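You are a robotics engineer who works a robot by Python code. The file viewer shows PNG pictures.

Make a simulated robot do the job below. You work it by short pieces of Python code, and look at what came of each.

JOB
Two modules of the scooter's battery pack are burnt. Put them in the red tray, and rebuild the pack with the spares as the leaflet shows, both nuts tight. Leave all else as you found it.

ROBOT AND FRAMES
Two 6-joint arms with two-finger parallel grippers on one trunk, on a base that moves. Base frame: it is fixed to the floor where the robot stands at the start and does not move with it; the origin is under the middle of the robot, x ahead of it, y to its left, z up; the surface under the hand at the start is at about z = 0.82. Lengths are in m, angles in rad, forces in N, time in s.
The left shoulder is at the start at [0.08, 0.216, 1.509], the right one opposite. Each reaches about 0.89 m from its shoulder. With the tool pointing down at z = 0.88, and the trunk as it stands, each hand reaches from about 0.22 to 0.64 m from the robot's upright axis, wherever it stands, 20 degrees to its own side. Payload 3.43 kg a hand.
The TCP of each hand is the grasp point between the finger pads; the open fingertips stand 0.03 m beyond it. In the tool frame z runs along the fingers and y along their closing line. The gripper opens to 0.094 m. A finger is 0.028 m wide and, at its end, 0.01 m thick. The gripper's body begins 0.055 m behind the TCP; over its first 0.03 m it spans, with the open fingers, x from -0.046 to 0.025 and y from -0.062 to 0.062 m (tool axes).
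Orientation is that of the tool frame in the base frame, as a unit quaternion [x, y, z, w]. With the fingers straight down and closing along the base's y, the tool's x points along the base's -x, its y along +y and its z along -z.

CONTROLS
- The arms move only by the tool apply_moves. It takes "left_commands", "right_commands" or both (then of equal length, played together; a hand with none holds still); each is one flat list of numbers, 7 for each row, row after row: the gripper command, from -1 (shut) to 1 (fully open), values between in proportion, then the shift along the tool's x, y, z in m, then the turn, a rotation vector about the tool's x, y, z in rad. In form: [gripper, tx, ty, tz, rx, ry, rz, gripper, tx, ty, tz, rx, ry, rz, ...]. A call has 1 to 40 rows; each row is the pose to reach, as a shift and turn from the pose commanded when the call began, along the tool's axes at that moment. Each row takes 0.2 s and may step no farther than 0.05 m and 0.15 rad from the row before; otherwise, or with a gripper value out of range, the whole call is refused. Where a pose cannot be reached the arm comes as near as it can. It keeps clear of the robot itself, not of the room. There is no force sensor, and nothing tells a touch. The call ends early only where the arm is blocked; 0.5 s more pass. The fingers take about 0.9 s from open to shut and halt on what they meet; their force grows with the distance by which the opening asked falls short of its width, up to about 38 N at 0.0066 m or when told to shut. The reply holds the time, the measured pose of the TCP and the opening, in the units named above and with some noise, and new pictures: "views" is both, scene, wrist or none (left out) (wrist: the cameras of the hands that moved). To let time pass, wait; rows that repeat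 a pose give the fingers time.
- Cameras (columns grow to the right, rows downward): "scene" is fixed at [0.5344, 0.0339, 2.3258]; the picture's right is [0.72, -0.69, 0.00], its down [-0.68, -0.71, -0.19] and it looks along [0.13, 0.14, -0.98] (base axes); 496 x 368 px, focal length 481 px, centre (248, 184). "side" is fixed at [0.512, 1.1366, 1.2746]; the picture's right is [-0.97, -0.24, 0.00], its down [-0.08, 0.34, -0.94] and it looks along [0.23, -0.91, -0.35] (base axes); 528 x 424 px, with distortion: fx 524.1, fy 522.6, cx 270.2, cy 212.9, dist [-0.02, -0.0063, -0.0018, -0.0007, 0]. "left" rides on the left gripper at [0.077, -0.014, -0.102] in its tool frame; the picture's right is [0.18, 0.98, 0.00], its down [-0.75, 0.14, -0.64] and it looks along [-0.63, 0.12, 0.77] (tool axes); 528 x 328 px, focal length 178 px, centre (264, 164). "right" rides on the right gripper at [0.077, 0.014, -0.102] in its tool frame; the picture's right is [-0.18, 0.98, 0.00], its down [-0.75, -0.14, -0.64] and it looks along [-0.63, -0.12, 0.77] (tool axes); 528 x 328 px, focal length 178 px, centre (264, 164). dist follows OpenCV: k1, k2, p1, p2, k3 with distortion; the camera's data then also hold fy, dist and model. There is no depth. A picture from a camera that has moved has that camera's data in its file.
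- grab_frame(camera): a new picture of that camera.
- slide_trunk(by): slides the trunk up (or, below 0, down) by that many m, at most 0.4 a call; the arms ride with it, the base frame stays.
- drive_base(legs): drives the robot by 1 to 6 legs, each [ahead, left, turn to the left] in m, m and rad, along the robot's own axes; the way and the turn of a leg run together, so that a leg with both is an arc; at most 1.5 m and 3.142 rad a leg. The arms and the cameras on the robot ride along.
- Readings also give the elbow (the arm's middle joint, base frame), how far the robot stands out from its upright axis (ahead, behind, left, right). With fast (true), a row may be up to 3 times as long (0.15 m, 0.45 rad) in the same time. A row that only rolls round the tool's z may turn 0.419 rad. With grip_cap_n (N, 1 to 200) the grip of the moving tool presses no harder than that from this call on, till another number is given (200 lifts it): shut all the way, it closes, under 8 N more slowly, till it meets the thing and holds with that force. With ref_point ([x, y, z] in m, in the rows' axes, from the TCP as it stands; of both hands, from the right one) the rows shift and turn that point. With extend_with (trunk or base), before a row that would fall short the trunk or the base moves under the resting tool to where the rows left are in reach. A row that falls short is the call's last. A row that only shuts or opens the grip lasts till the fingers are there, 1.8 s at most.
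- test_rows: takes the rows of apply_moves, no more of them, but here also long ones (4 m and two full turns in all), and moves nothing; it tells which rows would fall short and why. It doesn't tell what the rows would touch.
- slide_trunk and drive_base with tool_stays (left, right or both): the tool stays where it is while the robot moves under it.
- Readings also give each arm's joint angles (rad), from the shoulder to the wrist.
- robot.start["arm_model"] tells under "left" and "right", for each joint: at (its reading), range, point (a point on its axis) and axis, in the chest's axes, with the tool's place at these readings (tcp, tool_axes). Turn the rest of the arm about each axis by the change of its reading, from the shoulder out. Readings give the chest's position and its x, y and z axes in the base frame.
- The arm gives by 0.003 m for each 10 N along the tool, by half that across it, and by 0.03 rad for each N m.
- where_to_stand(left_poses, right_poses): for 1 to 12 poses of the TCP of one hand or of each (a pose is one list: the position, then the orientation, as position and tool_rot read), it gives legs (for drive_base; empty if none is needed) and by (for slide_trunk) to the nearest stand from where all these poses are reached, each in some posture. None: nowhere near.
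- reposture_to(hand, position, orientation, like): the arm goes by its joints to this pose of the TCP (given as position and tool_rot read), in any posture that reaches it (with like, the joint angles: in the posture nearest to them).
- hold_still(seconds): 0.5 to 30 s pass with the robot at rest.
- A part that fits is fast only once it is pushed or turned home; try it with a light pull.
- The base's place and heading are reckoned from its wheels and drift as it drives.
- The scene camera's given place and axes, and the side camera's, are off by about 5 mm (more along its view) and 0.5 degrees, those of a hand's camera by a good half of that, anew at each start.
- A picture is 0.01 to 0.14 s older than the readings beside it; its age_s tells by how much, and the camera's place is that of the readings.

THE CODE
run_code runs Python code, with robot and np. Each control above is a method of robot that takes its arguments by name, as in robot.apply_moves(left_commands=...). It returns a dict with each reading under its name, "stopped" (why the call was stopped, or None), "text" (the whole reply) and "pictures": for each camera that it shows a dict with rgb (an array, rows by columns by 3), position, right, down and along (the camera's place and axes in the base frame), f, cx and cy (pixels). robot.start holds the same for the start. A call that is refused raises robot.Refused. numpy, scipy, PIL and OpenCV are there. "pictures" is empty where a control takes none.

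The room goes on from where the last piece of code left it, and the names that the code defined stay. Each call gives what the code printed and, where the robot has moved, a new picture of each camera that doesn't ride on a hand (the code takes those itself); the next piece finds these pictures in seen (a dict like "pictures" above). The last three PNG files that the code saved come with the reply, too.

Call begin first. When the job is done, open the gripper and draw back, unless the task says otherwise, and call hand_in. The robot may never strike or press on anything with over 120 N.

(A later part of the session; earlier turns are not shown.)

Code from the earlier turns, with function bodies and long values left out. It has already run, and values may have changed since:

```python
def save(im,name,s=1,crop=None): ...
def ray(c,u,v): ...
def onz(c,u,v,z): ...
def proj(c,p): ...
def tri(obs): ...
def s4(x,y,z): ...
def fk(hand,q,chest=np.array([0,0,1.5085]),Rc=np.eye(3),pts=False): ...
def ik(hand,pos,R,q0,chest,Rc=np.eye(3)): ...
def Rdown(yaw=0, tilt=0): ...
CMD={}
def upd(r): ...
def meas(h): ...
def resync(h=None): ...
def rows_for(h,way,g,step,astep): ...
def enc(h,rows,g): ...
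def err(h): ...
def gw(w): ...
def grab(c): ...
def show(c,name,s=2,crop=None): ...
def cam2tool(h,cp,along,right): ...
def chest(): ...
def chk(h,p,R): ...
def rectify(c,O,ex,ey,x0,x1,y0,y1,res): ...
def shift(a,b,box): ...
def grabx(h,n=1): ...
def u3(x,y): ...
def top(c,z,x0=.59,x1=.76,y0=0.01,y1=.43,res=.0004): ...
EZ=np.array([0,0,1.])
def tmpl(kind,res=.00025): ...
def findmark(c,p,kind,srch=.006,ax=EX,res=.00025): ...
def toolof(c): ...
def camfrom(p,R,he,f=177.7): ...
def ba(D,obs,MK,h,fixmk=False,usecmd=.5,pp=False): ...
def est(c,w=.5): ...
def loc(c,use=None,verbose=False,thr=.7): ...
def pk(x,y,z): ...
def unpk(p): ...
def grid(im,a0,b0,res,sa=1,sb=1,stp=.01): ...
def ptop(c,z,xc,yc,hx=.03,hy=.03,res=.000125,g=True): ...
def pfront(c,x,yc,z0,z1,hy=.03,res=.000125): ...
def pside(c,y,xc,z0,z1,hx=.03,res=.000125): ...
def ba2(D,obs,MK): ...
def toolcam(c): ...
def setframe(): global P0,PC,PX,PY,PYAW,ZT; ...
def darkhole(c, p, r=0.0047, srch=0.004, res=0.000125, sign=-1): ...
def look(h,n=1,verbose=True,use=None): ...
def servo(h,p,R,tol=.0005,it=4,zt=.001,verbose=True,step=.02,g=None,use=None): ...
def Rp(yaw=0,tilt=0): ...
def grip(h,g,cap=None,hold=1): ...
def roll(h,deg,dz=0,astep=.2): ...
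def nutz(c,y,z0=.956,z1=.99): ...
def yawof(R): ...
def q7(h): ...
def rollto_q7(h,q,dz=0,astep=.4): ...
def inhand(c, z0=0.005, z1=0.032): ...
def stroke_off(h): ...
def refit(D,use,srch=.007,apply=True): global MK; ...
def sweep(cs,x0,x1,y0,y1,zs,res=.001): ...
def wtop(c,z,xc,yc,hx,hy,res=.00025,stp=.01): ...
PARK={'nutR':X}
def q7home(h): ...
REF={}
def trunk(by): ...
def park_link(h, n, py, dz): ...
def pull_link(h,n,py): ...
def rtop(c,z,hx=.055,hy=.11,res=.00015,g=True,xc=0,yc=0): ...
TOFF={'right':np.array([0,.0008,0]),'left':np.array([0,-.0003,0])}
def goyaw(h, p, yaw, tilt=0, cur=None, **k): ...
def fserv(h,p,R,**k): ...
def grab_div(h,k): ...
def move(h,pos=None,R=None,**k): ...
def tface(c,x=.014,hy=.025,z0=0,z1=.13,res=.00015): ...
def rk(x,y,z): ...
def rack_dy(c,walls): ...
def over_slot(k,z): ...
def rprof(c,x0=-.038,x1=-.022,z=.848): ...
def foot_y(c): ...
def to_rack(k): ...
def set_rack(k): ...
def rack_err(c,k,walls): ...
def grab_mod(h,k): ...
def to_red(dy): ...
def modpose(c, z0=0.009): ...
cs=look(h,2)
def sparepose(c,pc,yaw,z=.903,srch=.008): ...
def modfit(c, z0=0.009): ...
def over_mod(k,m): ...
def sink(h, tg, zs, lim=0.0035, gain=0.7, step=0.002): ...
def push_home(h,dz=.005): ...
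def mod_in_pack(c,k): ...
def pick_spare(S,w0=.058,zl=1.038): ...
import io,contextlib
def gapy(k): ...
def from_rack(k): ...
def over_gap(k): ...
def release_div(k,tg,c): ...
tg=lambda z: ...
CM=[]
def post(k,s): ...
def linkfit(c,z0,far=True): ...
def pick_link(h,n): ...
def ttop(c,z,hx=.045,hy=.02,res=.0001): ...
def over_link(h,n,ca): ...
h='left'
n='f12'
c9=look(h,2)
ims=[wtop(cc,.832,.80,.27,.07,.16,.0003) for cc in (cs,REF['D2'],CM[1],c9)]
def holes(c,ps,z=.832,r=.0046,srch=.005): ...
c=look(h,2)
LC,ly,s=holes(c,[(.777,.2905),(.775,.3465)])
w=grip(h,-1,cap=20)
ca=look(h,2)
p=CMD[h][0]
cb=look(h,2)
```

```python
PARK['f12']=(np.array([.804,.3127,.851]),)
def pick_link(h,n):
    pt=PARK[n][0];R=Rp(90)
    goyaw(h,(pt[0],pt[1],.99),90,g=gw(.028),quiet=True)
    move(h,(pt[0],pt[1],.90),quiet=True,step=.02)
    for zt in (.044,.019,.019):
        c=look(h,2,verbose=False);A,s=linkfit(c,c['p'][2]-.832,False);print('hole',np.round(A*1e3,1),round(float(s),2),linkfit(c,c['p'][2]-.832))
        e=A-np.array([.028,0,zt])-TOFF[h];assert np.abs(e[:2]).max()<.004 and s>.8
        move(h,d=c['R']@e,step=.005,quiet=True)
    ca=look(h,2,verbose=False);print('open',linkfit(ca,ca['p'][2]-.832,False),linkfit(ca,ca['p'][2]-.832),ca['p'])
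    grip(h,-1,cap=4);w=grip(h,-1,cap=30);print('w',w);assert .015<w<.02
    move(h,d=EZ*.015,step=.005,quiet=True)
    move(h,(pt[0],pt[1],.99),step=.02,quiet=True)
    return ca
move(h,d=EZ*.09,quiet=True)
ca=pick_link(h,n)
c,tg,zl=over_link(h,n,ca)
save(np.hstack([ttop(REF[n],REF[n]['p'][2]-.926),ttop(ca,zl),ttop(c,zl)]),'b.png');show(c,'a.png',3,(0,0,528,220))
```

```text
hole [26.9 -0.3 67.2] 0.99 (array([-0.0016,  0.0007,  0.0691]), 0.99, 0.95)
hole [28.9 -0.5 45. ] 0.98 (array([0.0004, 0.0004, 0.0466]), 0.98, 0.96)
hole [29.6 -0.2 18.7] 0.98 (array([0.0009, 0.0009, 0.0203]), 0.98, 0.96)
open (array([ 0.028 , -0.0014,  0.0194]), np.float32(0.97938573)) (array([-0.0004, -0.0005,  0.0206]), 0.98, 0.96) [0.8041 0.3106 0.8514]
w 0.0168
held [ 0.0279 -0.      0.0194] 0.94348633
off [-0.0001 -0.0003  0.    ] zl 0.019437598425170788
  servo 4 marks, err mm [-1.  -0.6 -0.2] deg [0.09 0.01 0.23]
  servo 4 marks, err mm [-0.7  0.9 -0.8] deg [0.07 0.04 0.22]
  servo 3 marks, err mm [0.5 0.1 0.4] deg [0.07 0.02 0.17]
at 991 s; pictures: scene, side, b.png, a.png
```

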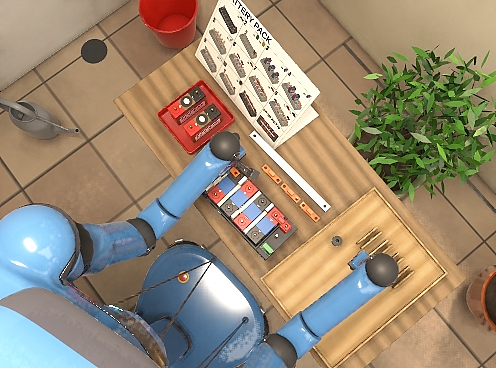

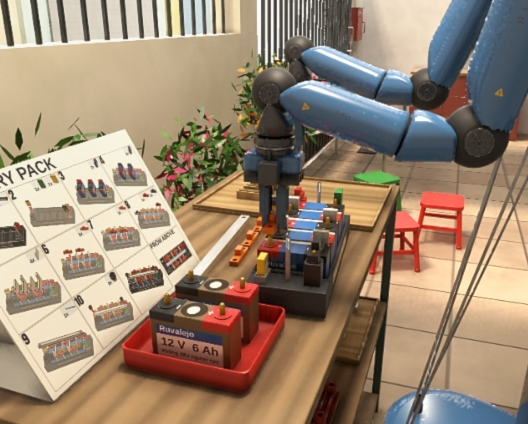

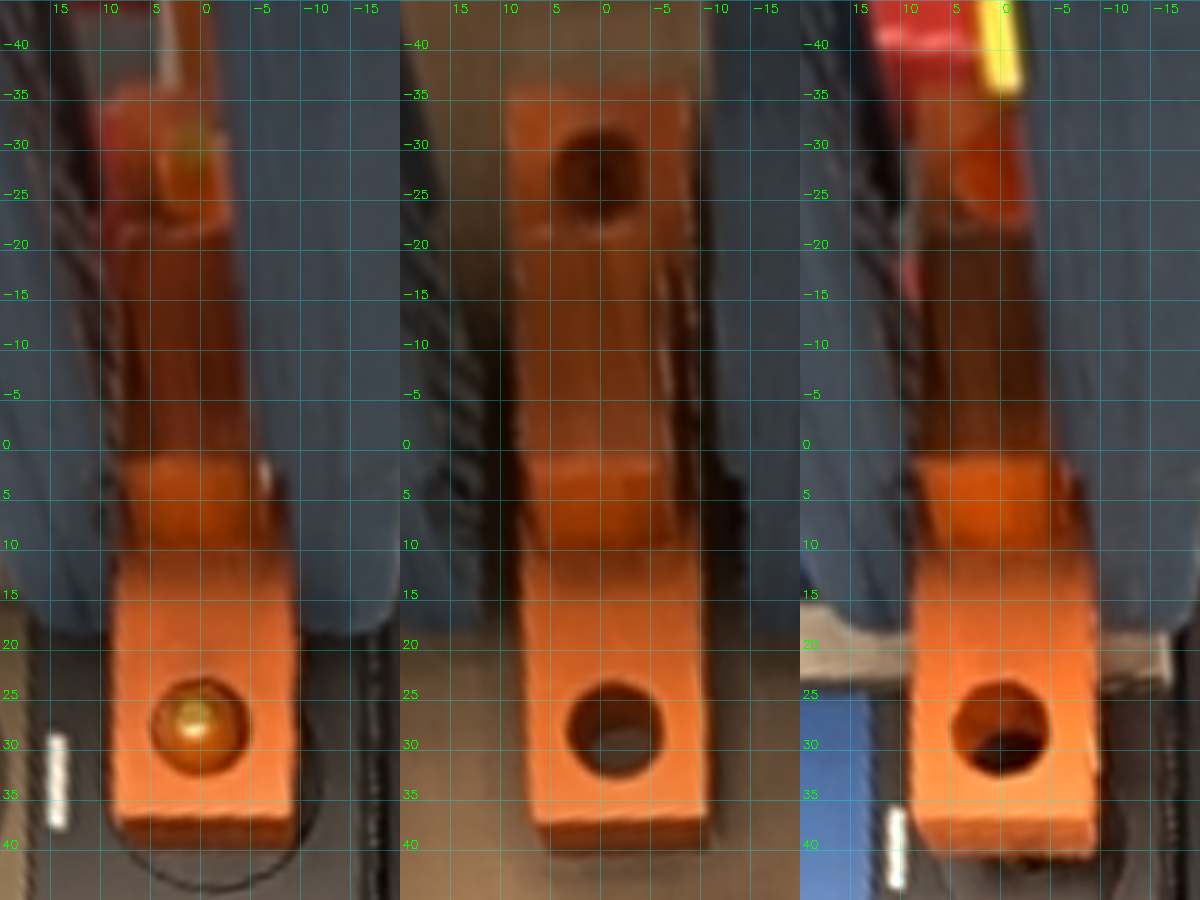

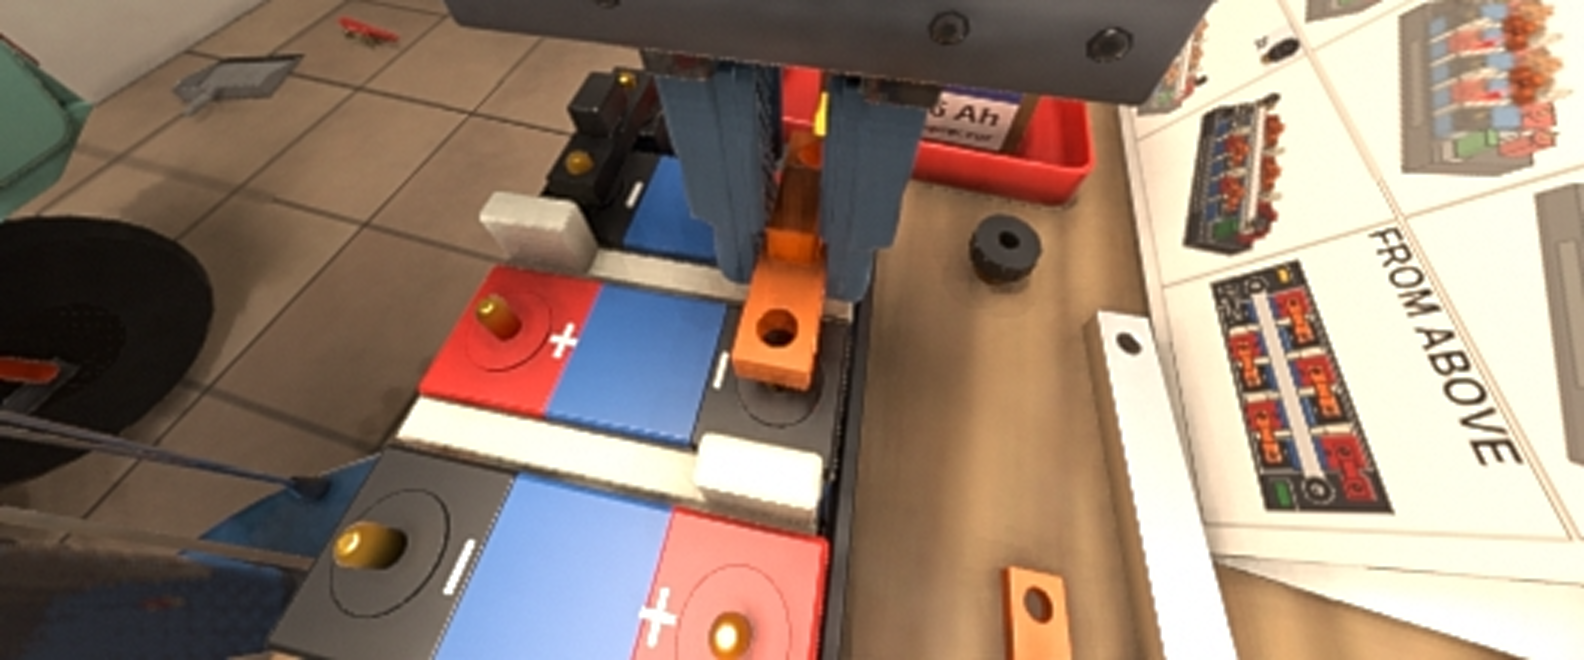

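```python
def seat_link(h,n,tg,zl):
    zs=.926+zl
    c=sink(h,tg,[zs+.014,zs+.009,zs+.004,zs],lim=.0028,gain=.5,step=.0015)
    assert c['p'][2]<zs+.002
    with contextlib.redirect_stdout(io.StringIO()): A=push_home(h,.004)
    print('push',[x['p'][2].round(4) for x in A])
    grip(h,gw(.027));c1=look(h,2,verbose=False)
    move(h,d=EZ*.03,step=.006,quiet=True);c2=look(h,2,verbose=False)
    return A[1],c1,c2
A=seat_link(h,n,tg,zl)
save(np.hstack([ttop(x,x['p'][2]-.926) for x in (REF[n],)+A]),'b.png');show(A[2],'a.png',3,(0,0,528,220))
```

```text
z 0.9594375984251708 4 marks, err mm [0.9 0.1 0.7] meas-cmd [-0.2  2.  -0.8] deg [0.08 0.04 0.23]
  z 0.9544375984251708 4 marks, err mm [-0.2 -0.2 -0.4] meas-cmd [ 0.6  0.3 -1. ] deg [0.07 0.02 0.27]
  z 0.9494375984251708 4 marks, err mm [-0.5 -0.2  0.5] meas-cmd [ 0.  -0.4 -0.4] deg [ 0.04 -0.05  0.27]
  z 0.9454375984251708 4 marks, err mm [-0.4 -0.7  0.4] meas-cmd [-1.5 -0.1 -0.2] deg [ 0.1  -0.01  0.28]
push [np.float64(0.9458), np.float64(0.9443), np.float64(0.9454)]
at 1000 s; pictures: scene, side, b.png, a.png
```

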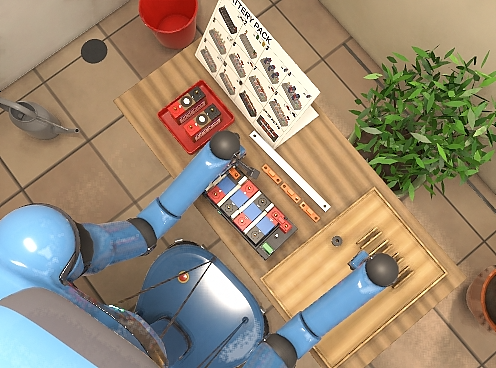

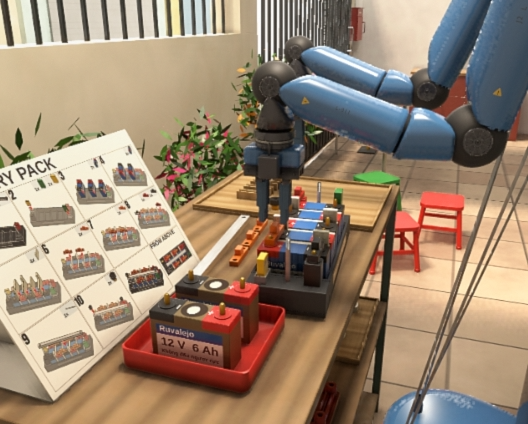

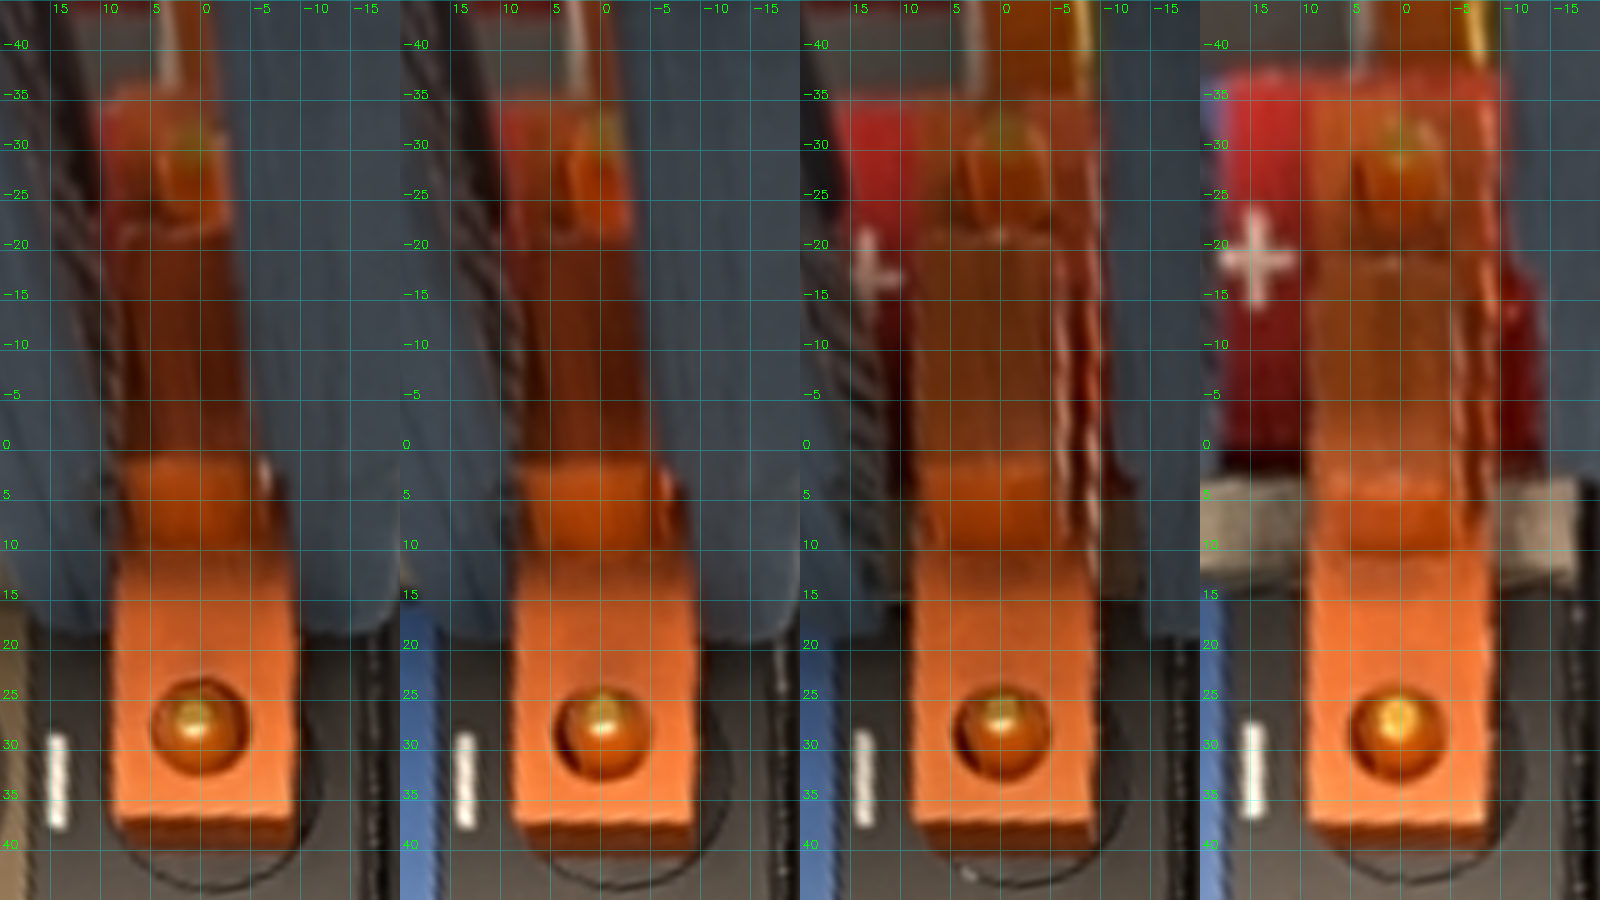

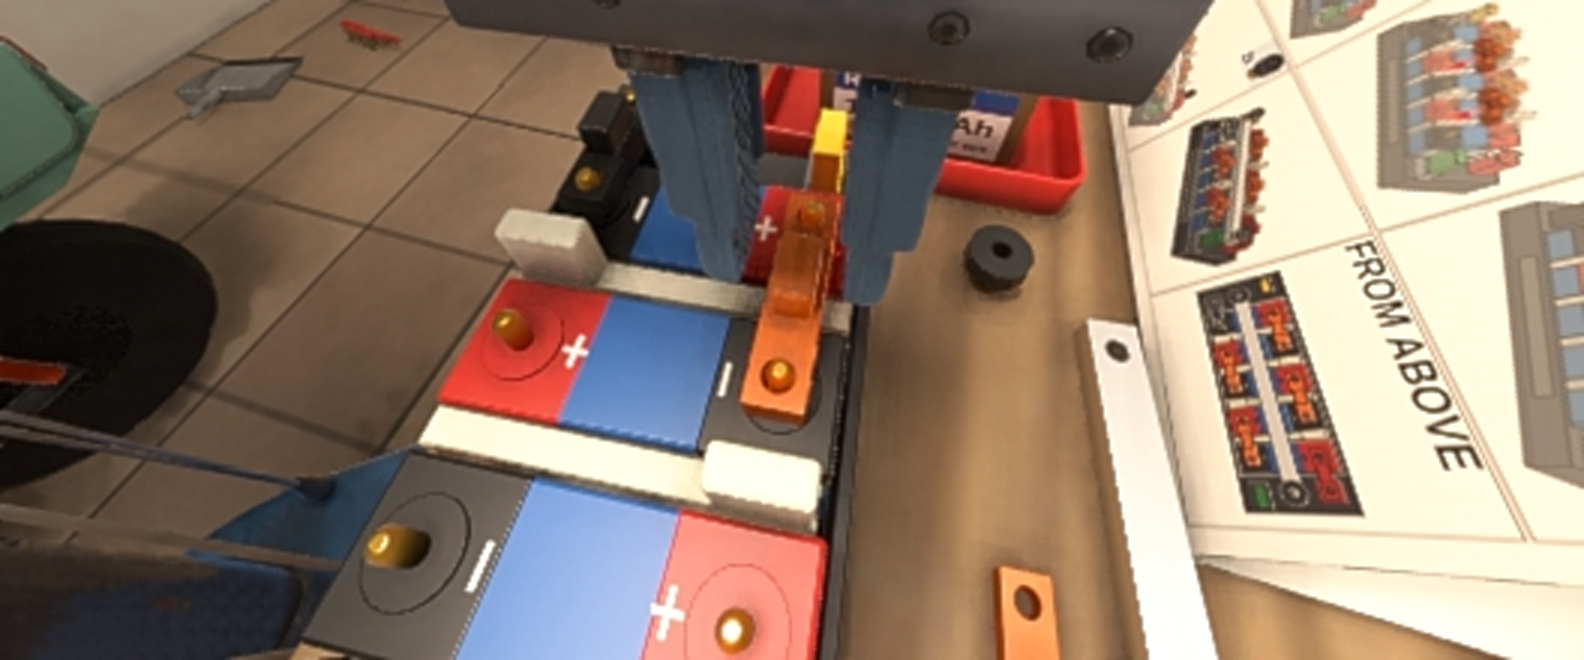

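```python
h='left';n='f34'
p=CMD[h][0] if isinstance(CMD[h],(tuple,list)) else None
print(p)
move(h,(p[0],p[1],.995),quiet=True)
move(h,(0.803,0.135,.99),Rp(90),quiet=True,step=.03)
c=look(h,1,verbose=False)
show(c,'a.png',2,(0,0,528,328))
```

```text
[0.7093 0.3085 0.9759]
at 1003 s; pictures: scene, side, a.png
```

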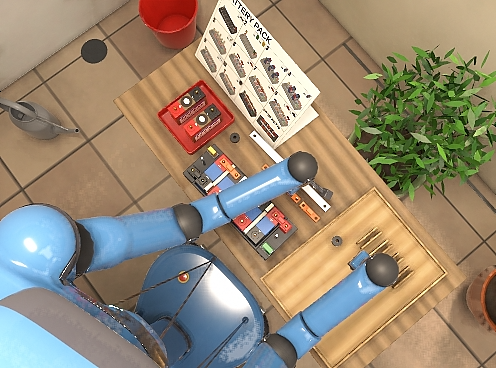

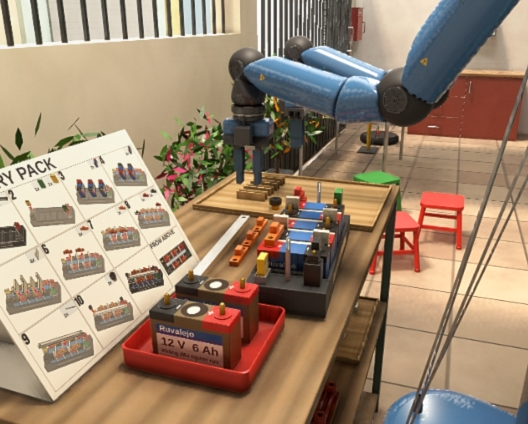

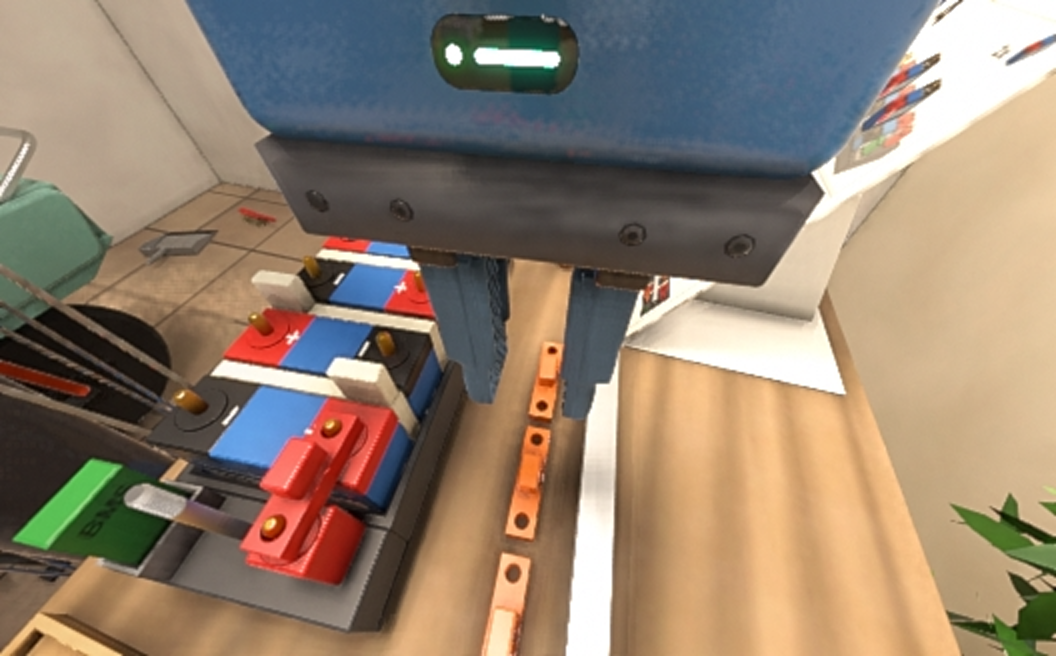

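```python
print(c['n'])
for k in ('n45','f34','n23'):
    pt=PARK[k][0]
    print(k,pt, holes(c,[(pt[0],pt[1]-.028),(pt[0],pt[1]+.028)]))
ca=pick_link(h,n)
show(ca,'a.png',3,(0,0,528,220))
c=look(h,1,verbose=False);show(c,'b.png',3,(0,0,528,220))
```

```text
5
holes [0.7986 0.0174 0.832 ] [0.8022 0.0796 0.832 ] [0.0, 0.99] L 62.4 yaw 86.7
n45 [0.8036 0.0504 0.8512] (array([0.8004, 0.0485, 0.832 ]), np.float64(86.66726256958775), np.float32(0.0))
holes [0.8018 0.108  0.832 ] [0.8026 0.1635 0.832 ] [0.99, 0.99] L 55.5 yaw 89.2
f34 [0.8036 0.1351 0.8516] (array([0.8022, 0.1358, 0.832 ]), np.float64(89.2257798350719), np.float32(0.9857088))
holes [0.8022 0.1917 0.832 ] [0.803  0.2473 0.832 ] [0.98, 0.96] L 55.6 yaw 89.2
n23 [0.8035 0.2194 0.8515] (array([0.8026, 0.2195, 0.832 ]), np.float64(89.22751944460238), np.float32(0.959666))
hole [26.9  3.1 67. ] 0.99 (array([-0.0016,  0.003 ,  0.0683]), 0.99, 0.99)
hole [28.8 -2.4 44.6] 0.98 (array([ 0.    , -0.0026,  0.0468]), 0.98, 0.98)
hole [28.6 -1.2 18.7] 0.98 (array([ 0.0002, -0.0014,  0.0199]), 0.98, 0.95)
open (array([ 0.0285, -0.0013,  0.0188]), np.float32(0.9799145)) (array([ 0.0002, -0.0015,  0.0198]), 0.98, 0.97) [0.8028 0.1349 0.8508]
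w 0.017
at 1016 s; pictures: scene, side, a.png, b.png
```

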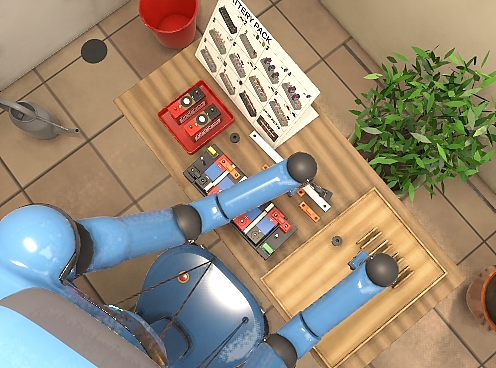

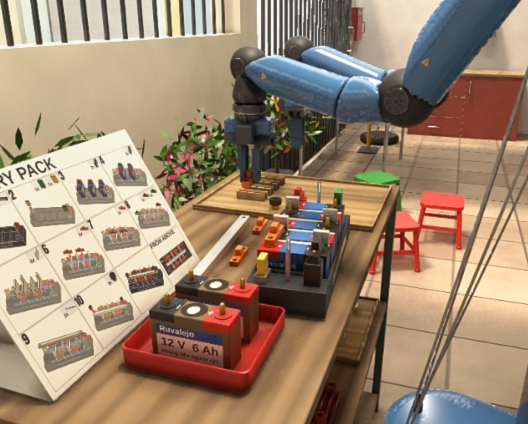

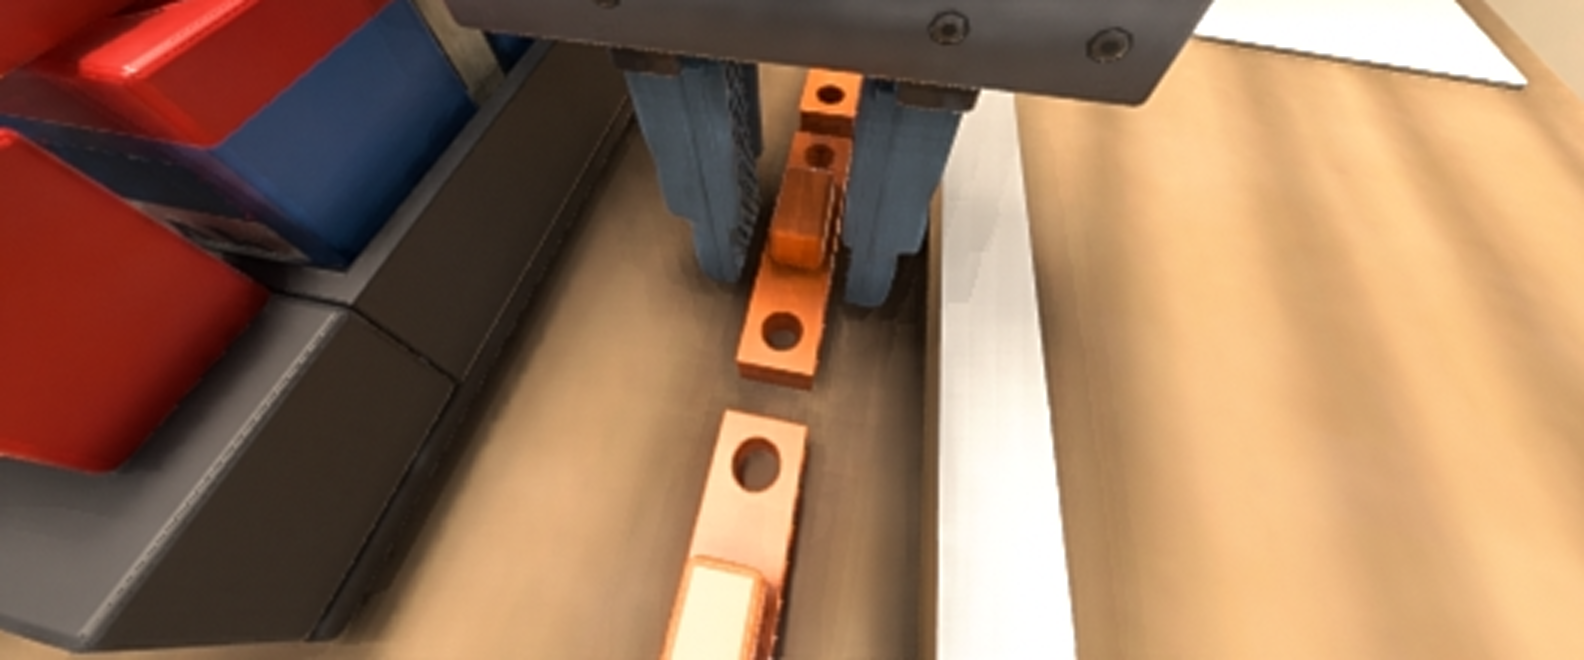

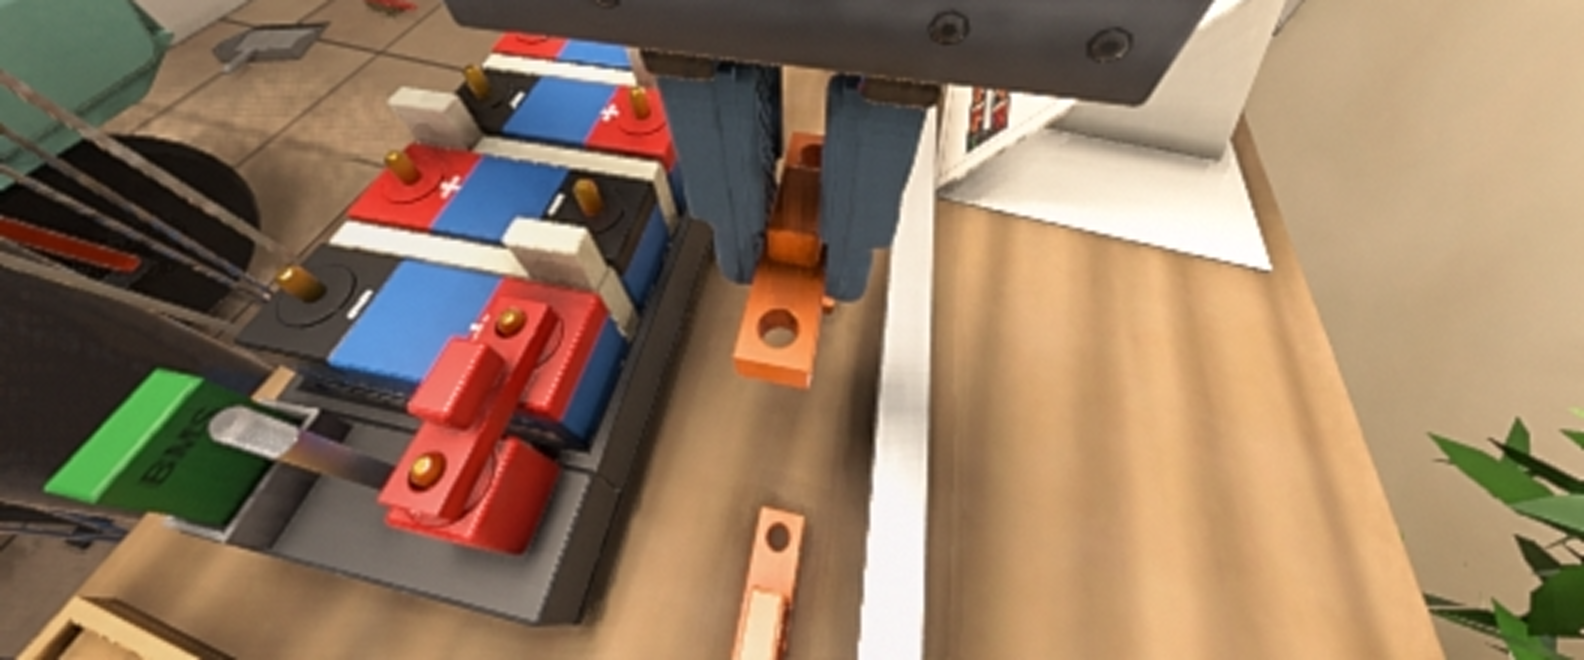

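```python
c,tg,zl=over_link(h,n,ca)
show(c,'a.png',3,(0,0,528,220))
save(ttop(c,zl),'b.png',1)
```

```text
held [ 0.0276 -0.0002  0.0188] 0.7031521
off [ 0.0005 -0.0003  0.    ] zl 0.018819778306131685
  servo 4 marks, err mm [-0.6  0.8 -0.2] deg [ 0.05  0.03 -0.12]
  servo 4 marks, err mm [-0.5 -0.8  0.1] deg [ 0.06 -0.01 -0.14]
  servo 4 marks, err mm [-0.4 -0.6  0.5] deg [ 0.03  0.02 -0.12]
  servo 3 marks, err mm [ 0.6 -0.1  0.3] deg [ 0.03  0.04 -0.14]
at 1020 s; pictures: scene, side, a.png, b.png
```

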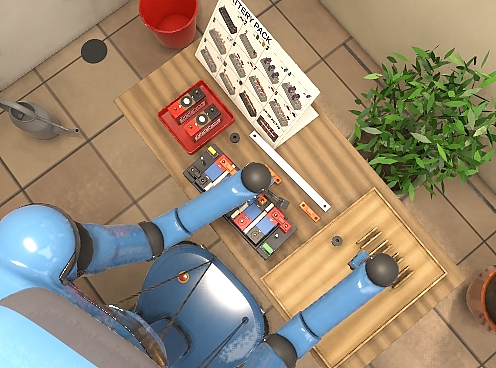

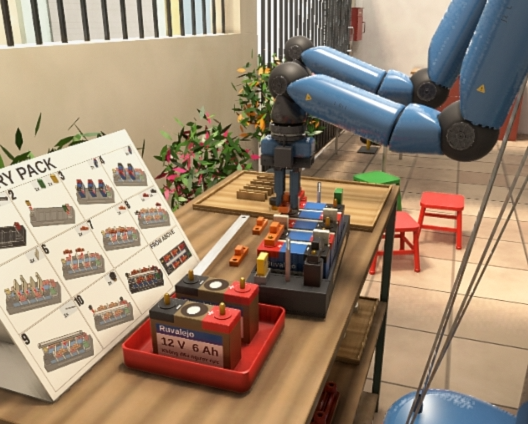

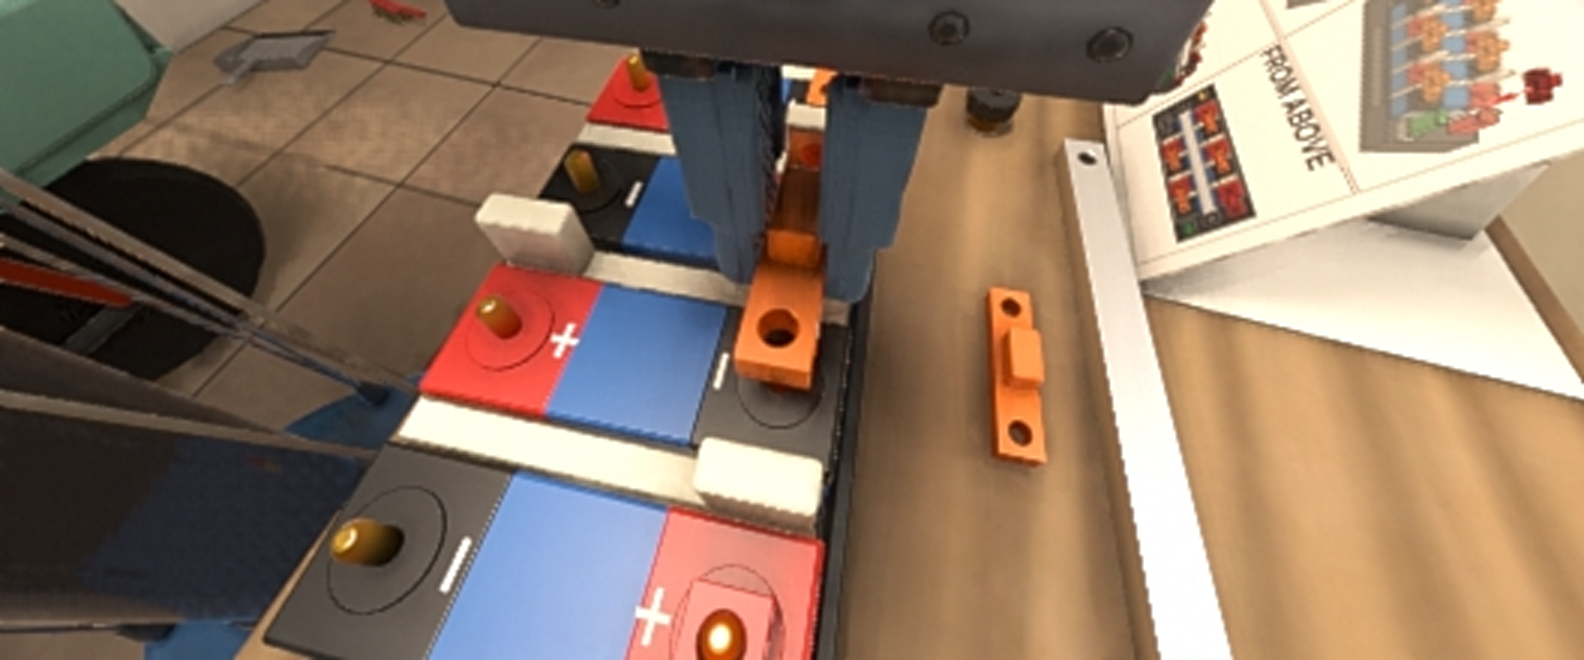

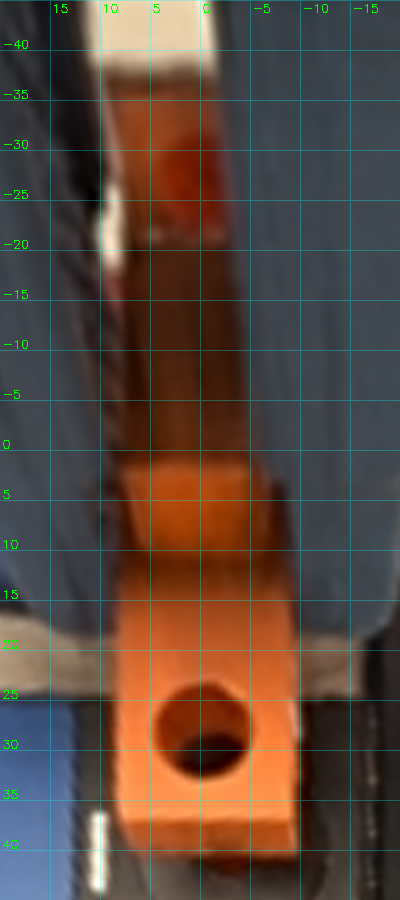

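```python
A=seat_link(h,n,tg,zl)
show(A[0],'a.png',3,(0,0,528,220));show(A[2],'b.png',3,(0,0,528,220))
```

```text
z 0.9588197783061317 4 marks, err mm [0.  0.3 0.6] meas-cmd [ 0.2 -1.1  1.6] deg [ 0.02  0.   -0.14]
  z 0.9538197783061317 4 marks, err mm [ 0.1 -0.2 -0.1] meas-cmd [ 1.  -0.2  1.2] deg [-0.03 -0.03 -0.15]
  z 0.9488197783061317 4 marks, err mm [-0.6 -0.1 -0.6] meas-cmd [-0.8  0.1 -0.1] deg [ 0.01  0.01 -0.13]
  z 0.9448197783061317 3 marks, err mm [-0.  -0.4  1. ] meas-cmd [ 0.3 -1.3  1.8] deg [-0.02  0.07 -0.19]
push [np.float64(0.9452), np.float64(0.9452), np.float64(0.9448)]
at 1029 s; pictures: scene, side, a.png, b.png
```

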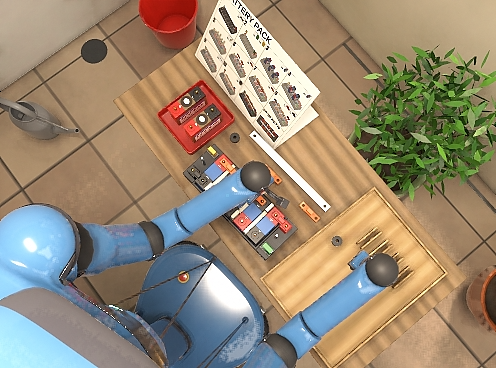

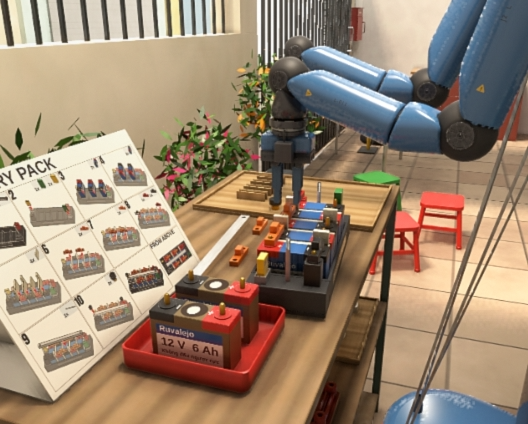

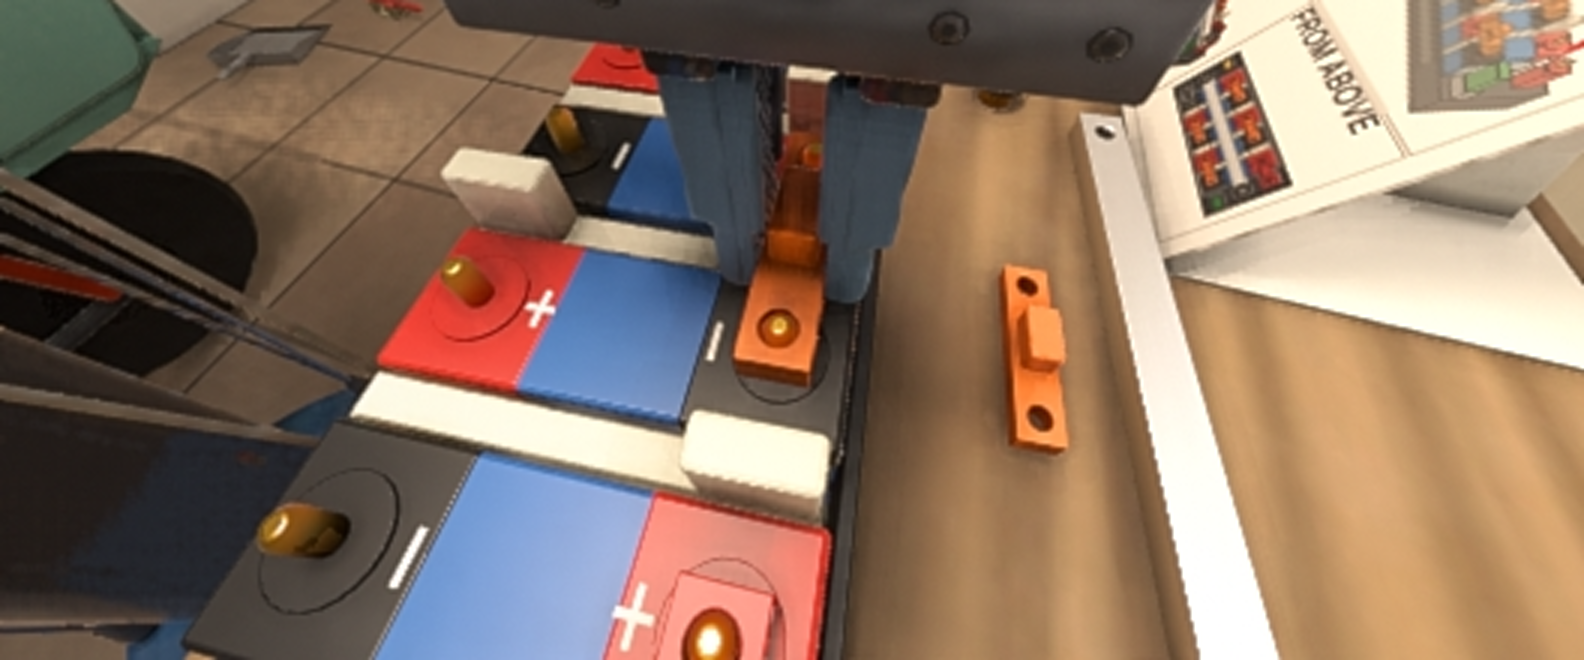

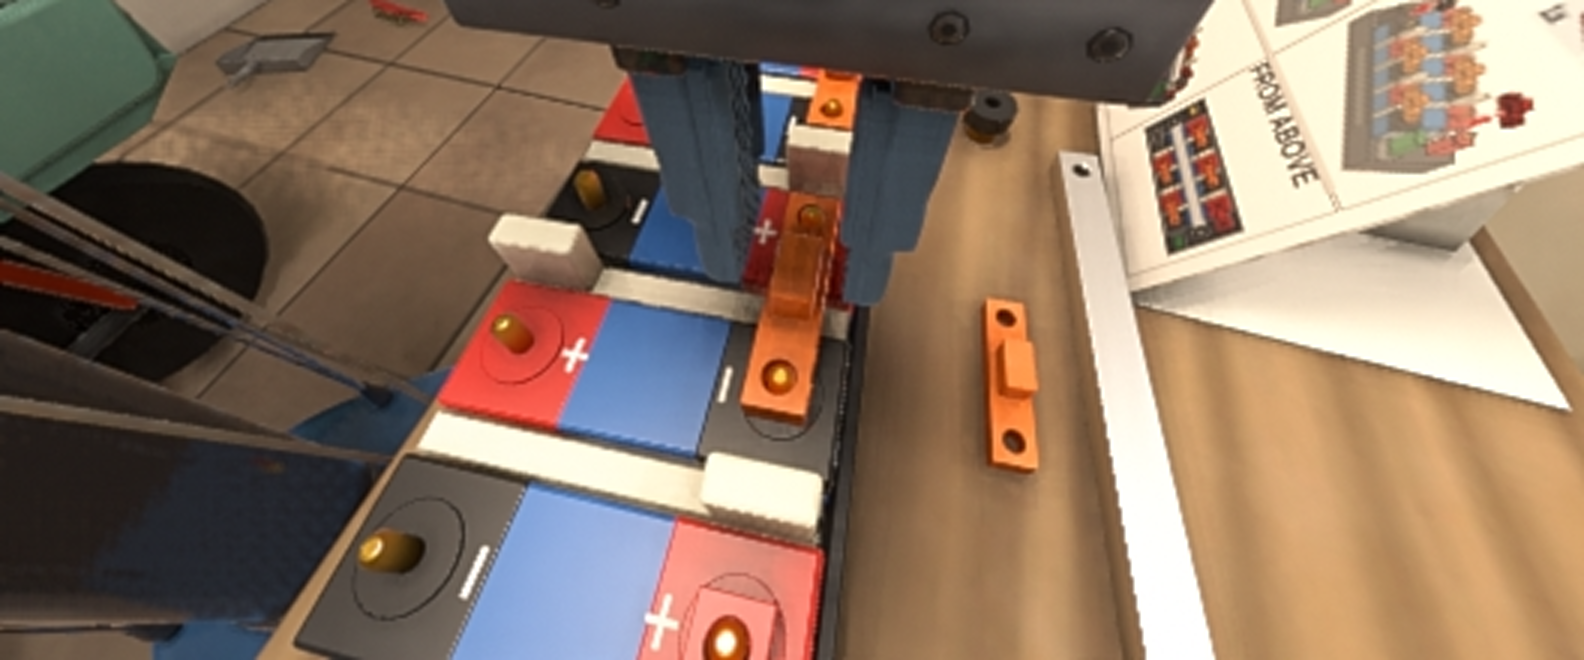

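```python
n='n23'
p=CMD[h][0];move(h,(p[0],p[1],.995),quiet=True)
ca=pick_link(h,n)
show(ca,'a.png',3,(0,0,528,220))
c,tg,zl=over_link(h,n,ca)
show(c,'b.png',3,(0,0,528,220))
save(ttop(c,zl),'c.png',1)
```

```text
hole [25.6 -0.3 68.6] 0.98 (array([-0.003 , -0.0005,  0.0708]), 0.97, 0.99)
hole [29.4 -0.3 43.3] 0.98 (array([ 0.0005, -0.0003,  0.0457]), 0.98, 0.94)
hole [28.8  0.2 18.9] 0.98 (array([0.0003, 0.0001, 0.0202]), 0.97, 0.96)
open (array([ 0.0278, -0.0007,  0.0193]), np.float32(0.97404206)) (array([-0.0002, -0.0009,  0.0195]), 0.97, 0.97) [0.8028 0.2191 0.8513]
w 0.017
held [ 0.0279 -0.0002  0.0193] 0.8028309
off [-0.0001 -0.0003  0.    ] zl 0.019344398609634217
  servo 4 marks, err mm [-1.4 -0.6 -0.6] deg [-0.04  0.06  0.12]
  servo 4 marks, err mm [-0.6  0.3 -0.1] deg [-0.03  0.06  0.13]
  servo 4 marks, err mm [-0.3  0.4  0.3] deg [-0.02  0.05  0.07]
at 1045 s; pictures: scene, side, a.png, b.png, c.png
```

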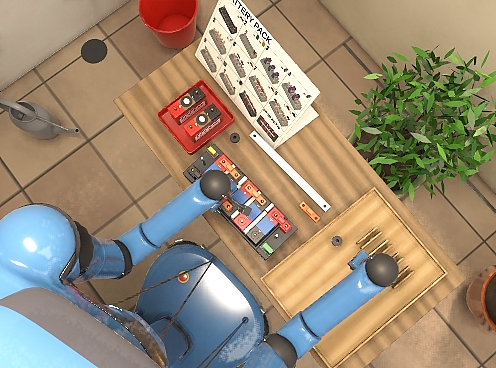

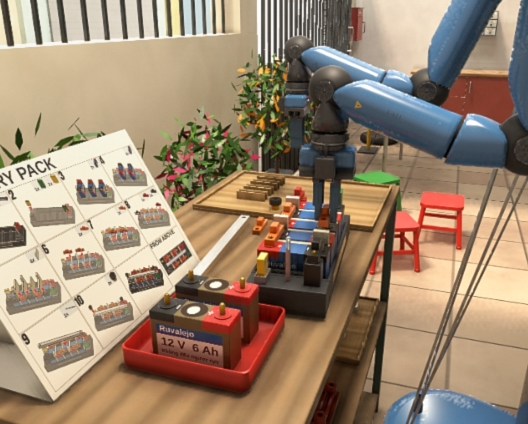

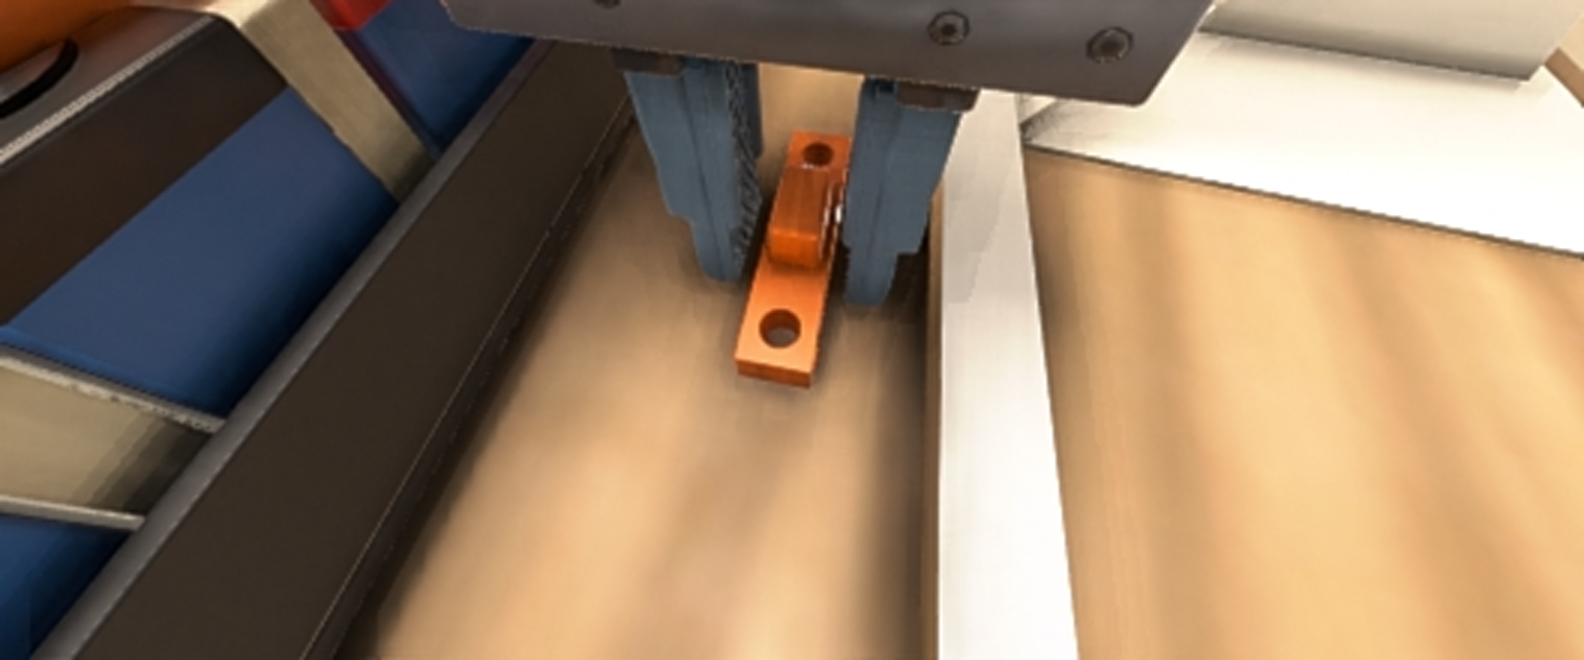

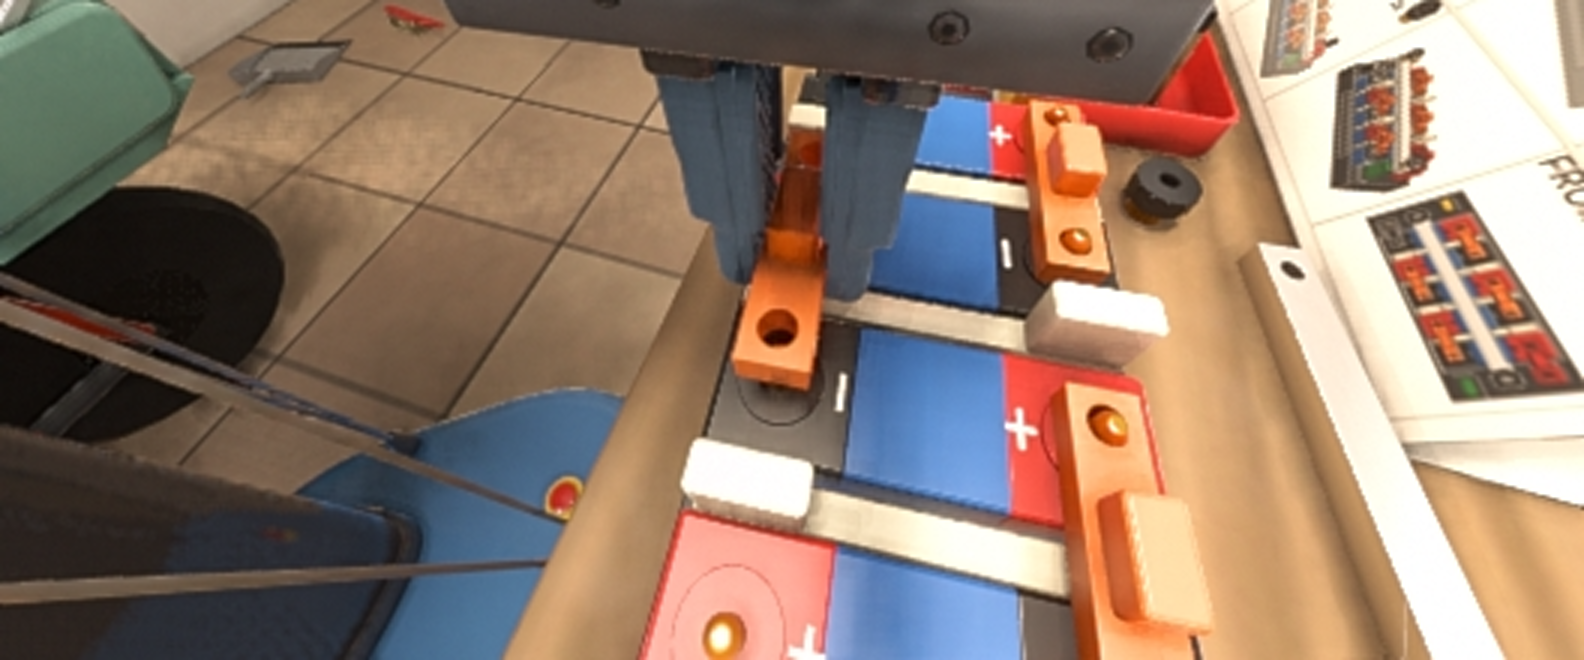

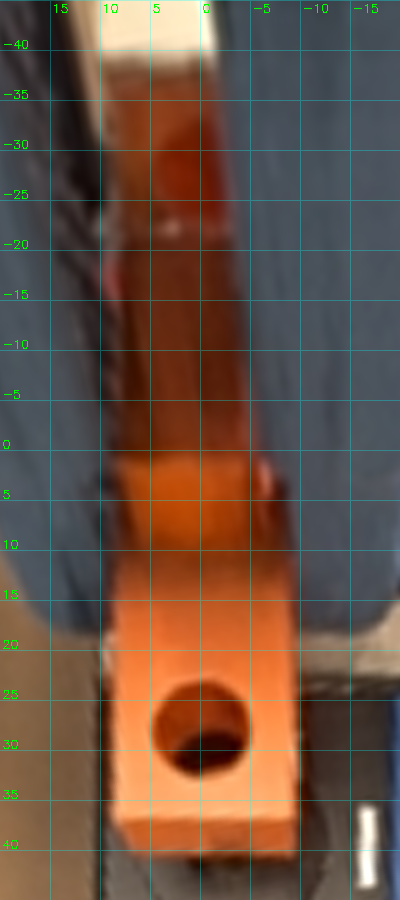

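```python
A=seat_link(h,n,tg,zl)
show(A[0],'a.png',3,(0,0,528,220));show(A[2],'b.png',3,(0,0,528,220))
```

```text
z 0.9593443986096343 4 marks, err mm [ 1.7 -0.1  0.4] meas-cmd [ 0.3 -0.2 -0. ] deg [0.01 0.06 0.08]
  z 0.9543443986096343 4 marks, err mm [-1.2 -0.1  0.6] meas-cmd [0.8 0.1 1.3] deg [0.01 0.04 0.15]
  z 0.9493443986096343 4 marks, err mm [ 0.6  0.6 -0.7] meas-cmd [ 0.3 -0.9 -0.7] deg [-0.05  0.1   0.08]
  z 0.9453443986096343 3 marks, err mm [ 0.6  0.3 -0.2] meas-cmd [-0.9  0.2 -0.8] deg [-0.05  0.05  0.08]
push [np.float64(0.9451), np.float64(0.9443), np.float64(0.946)]
at 1054 s; pictures: scene, side, a.png, b.png
```

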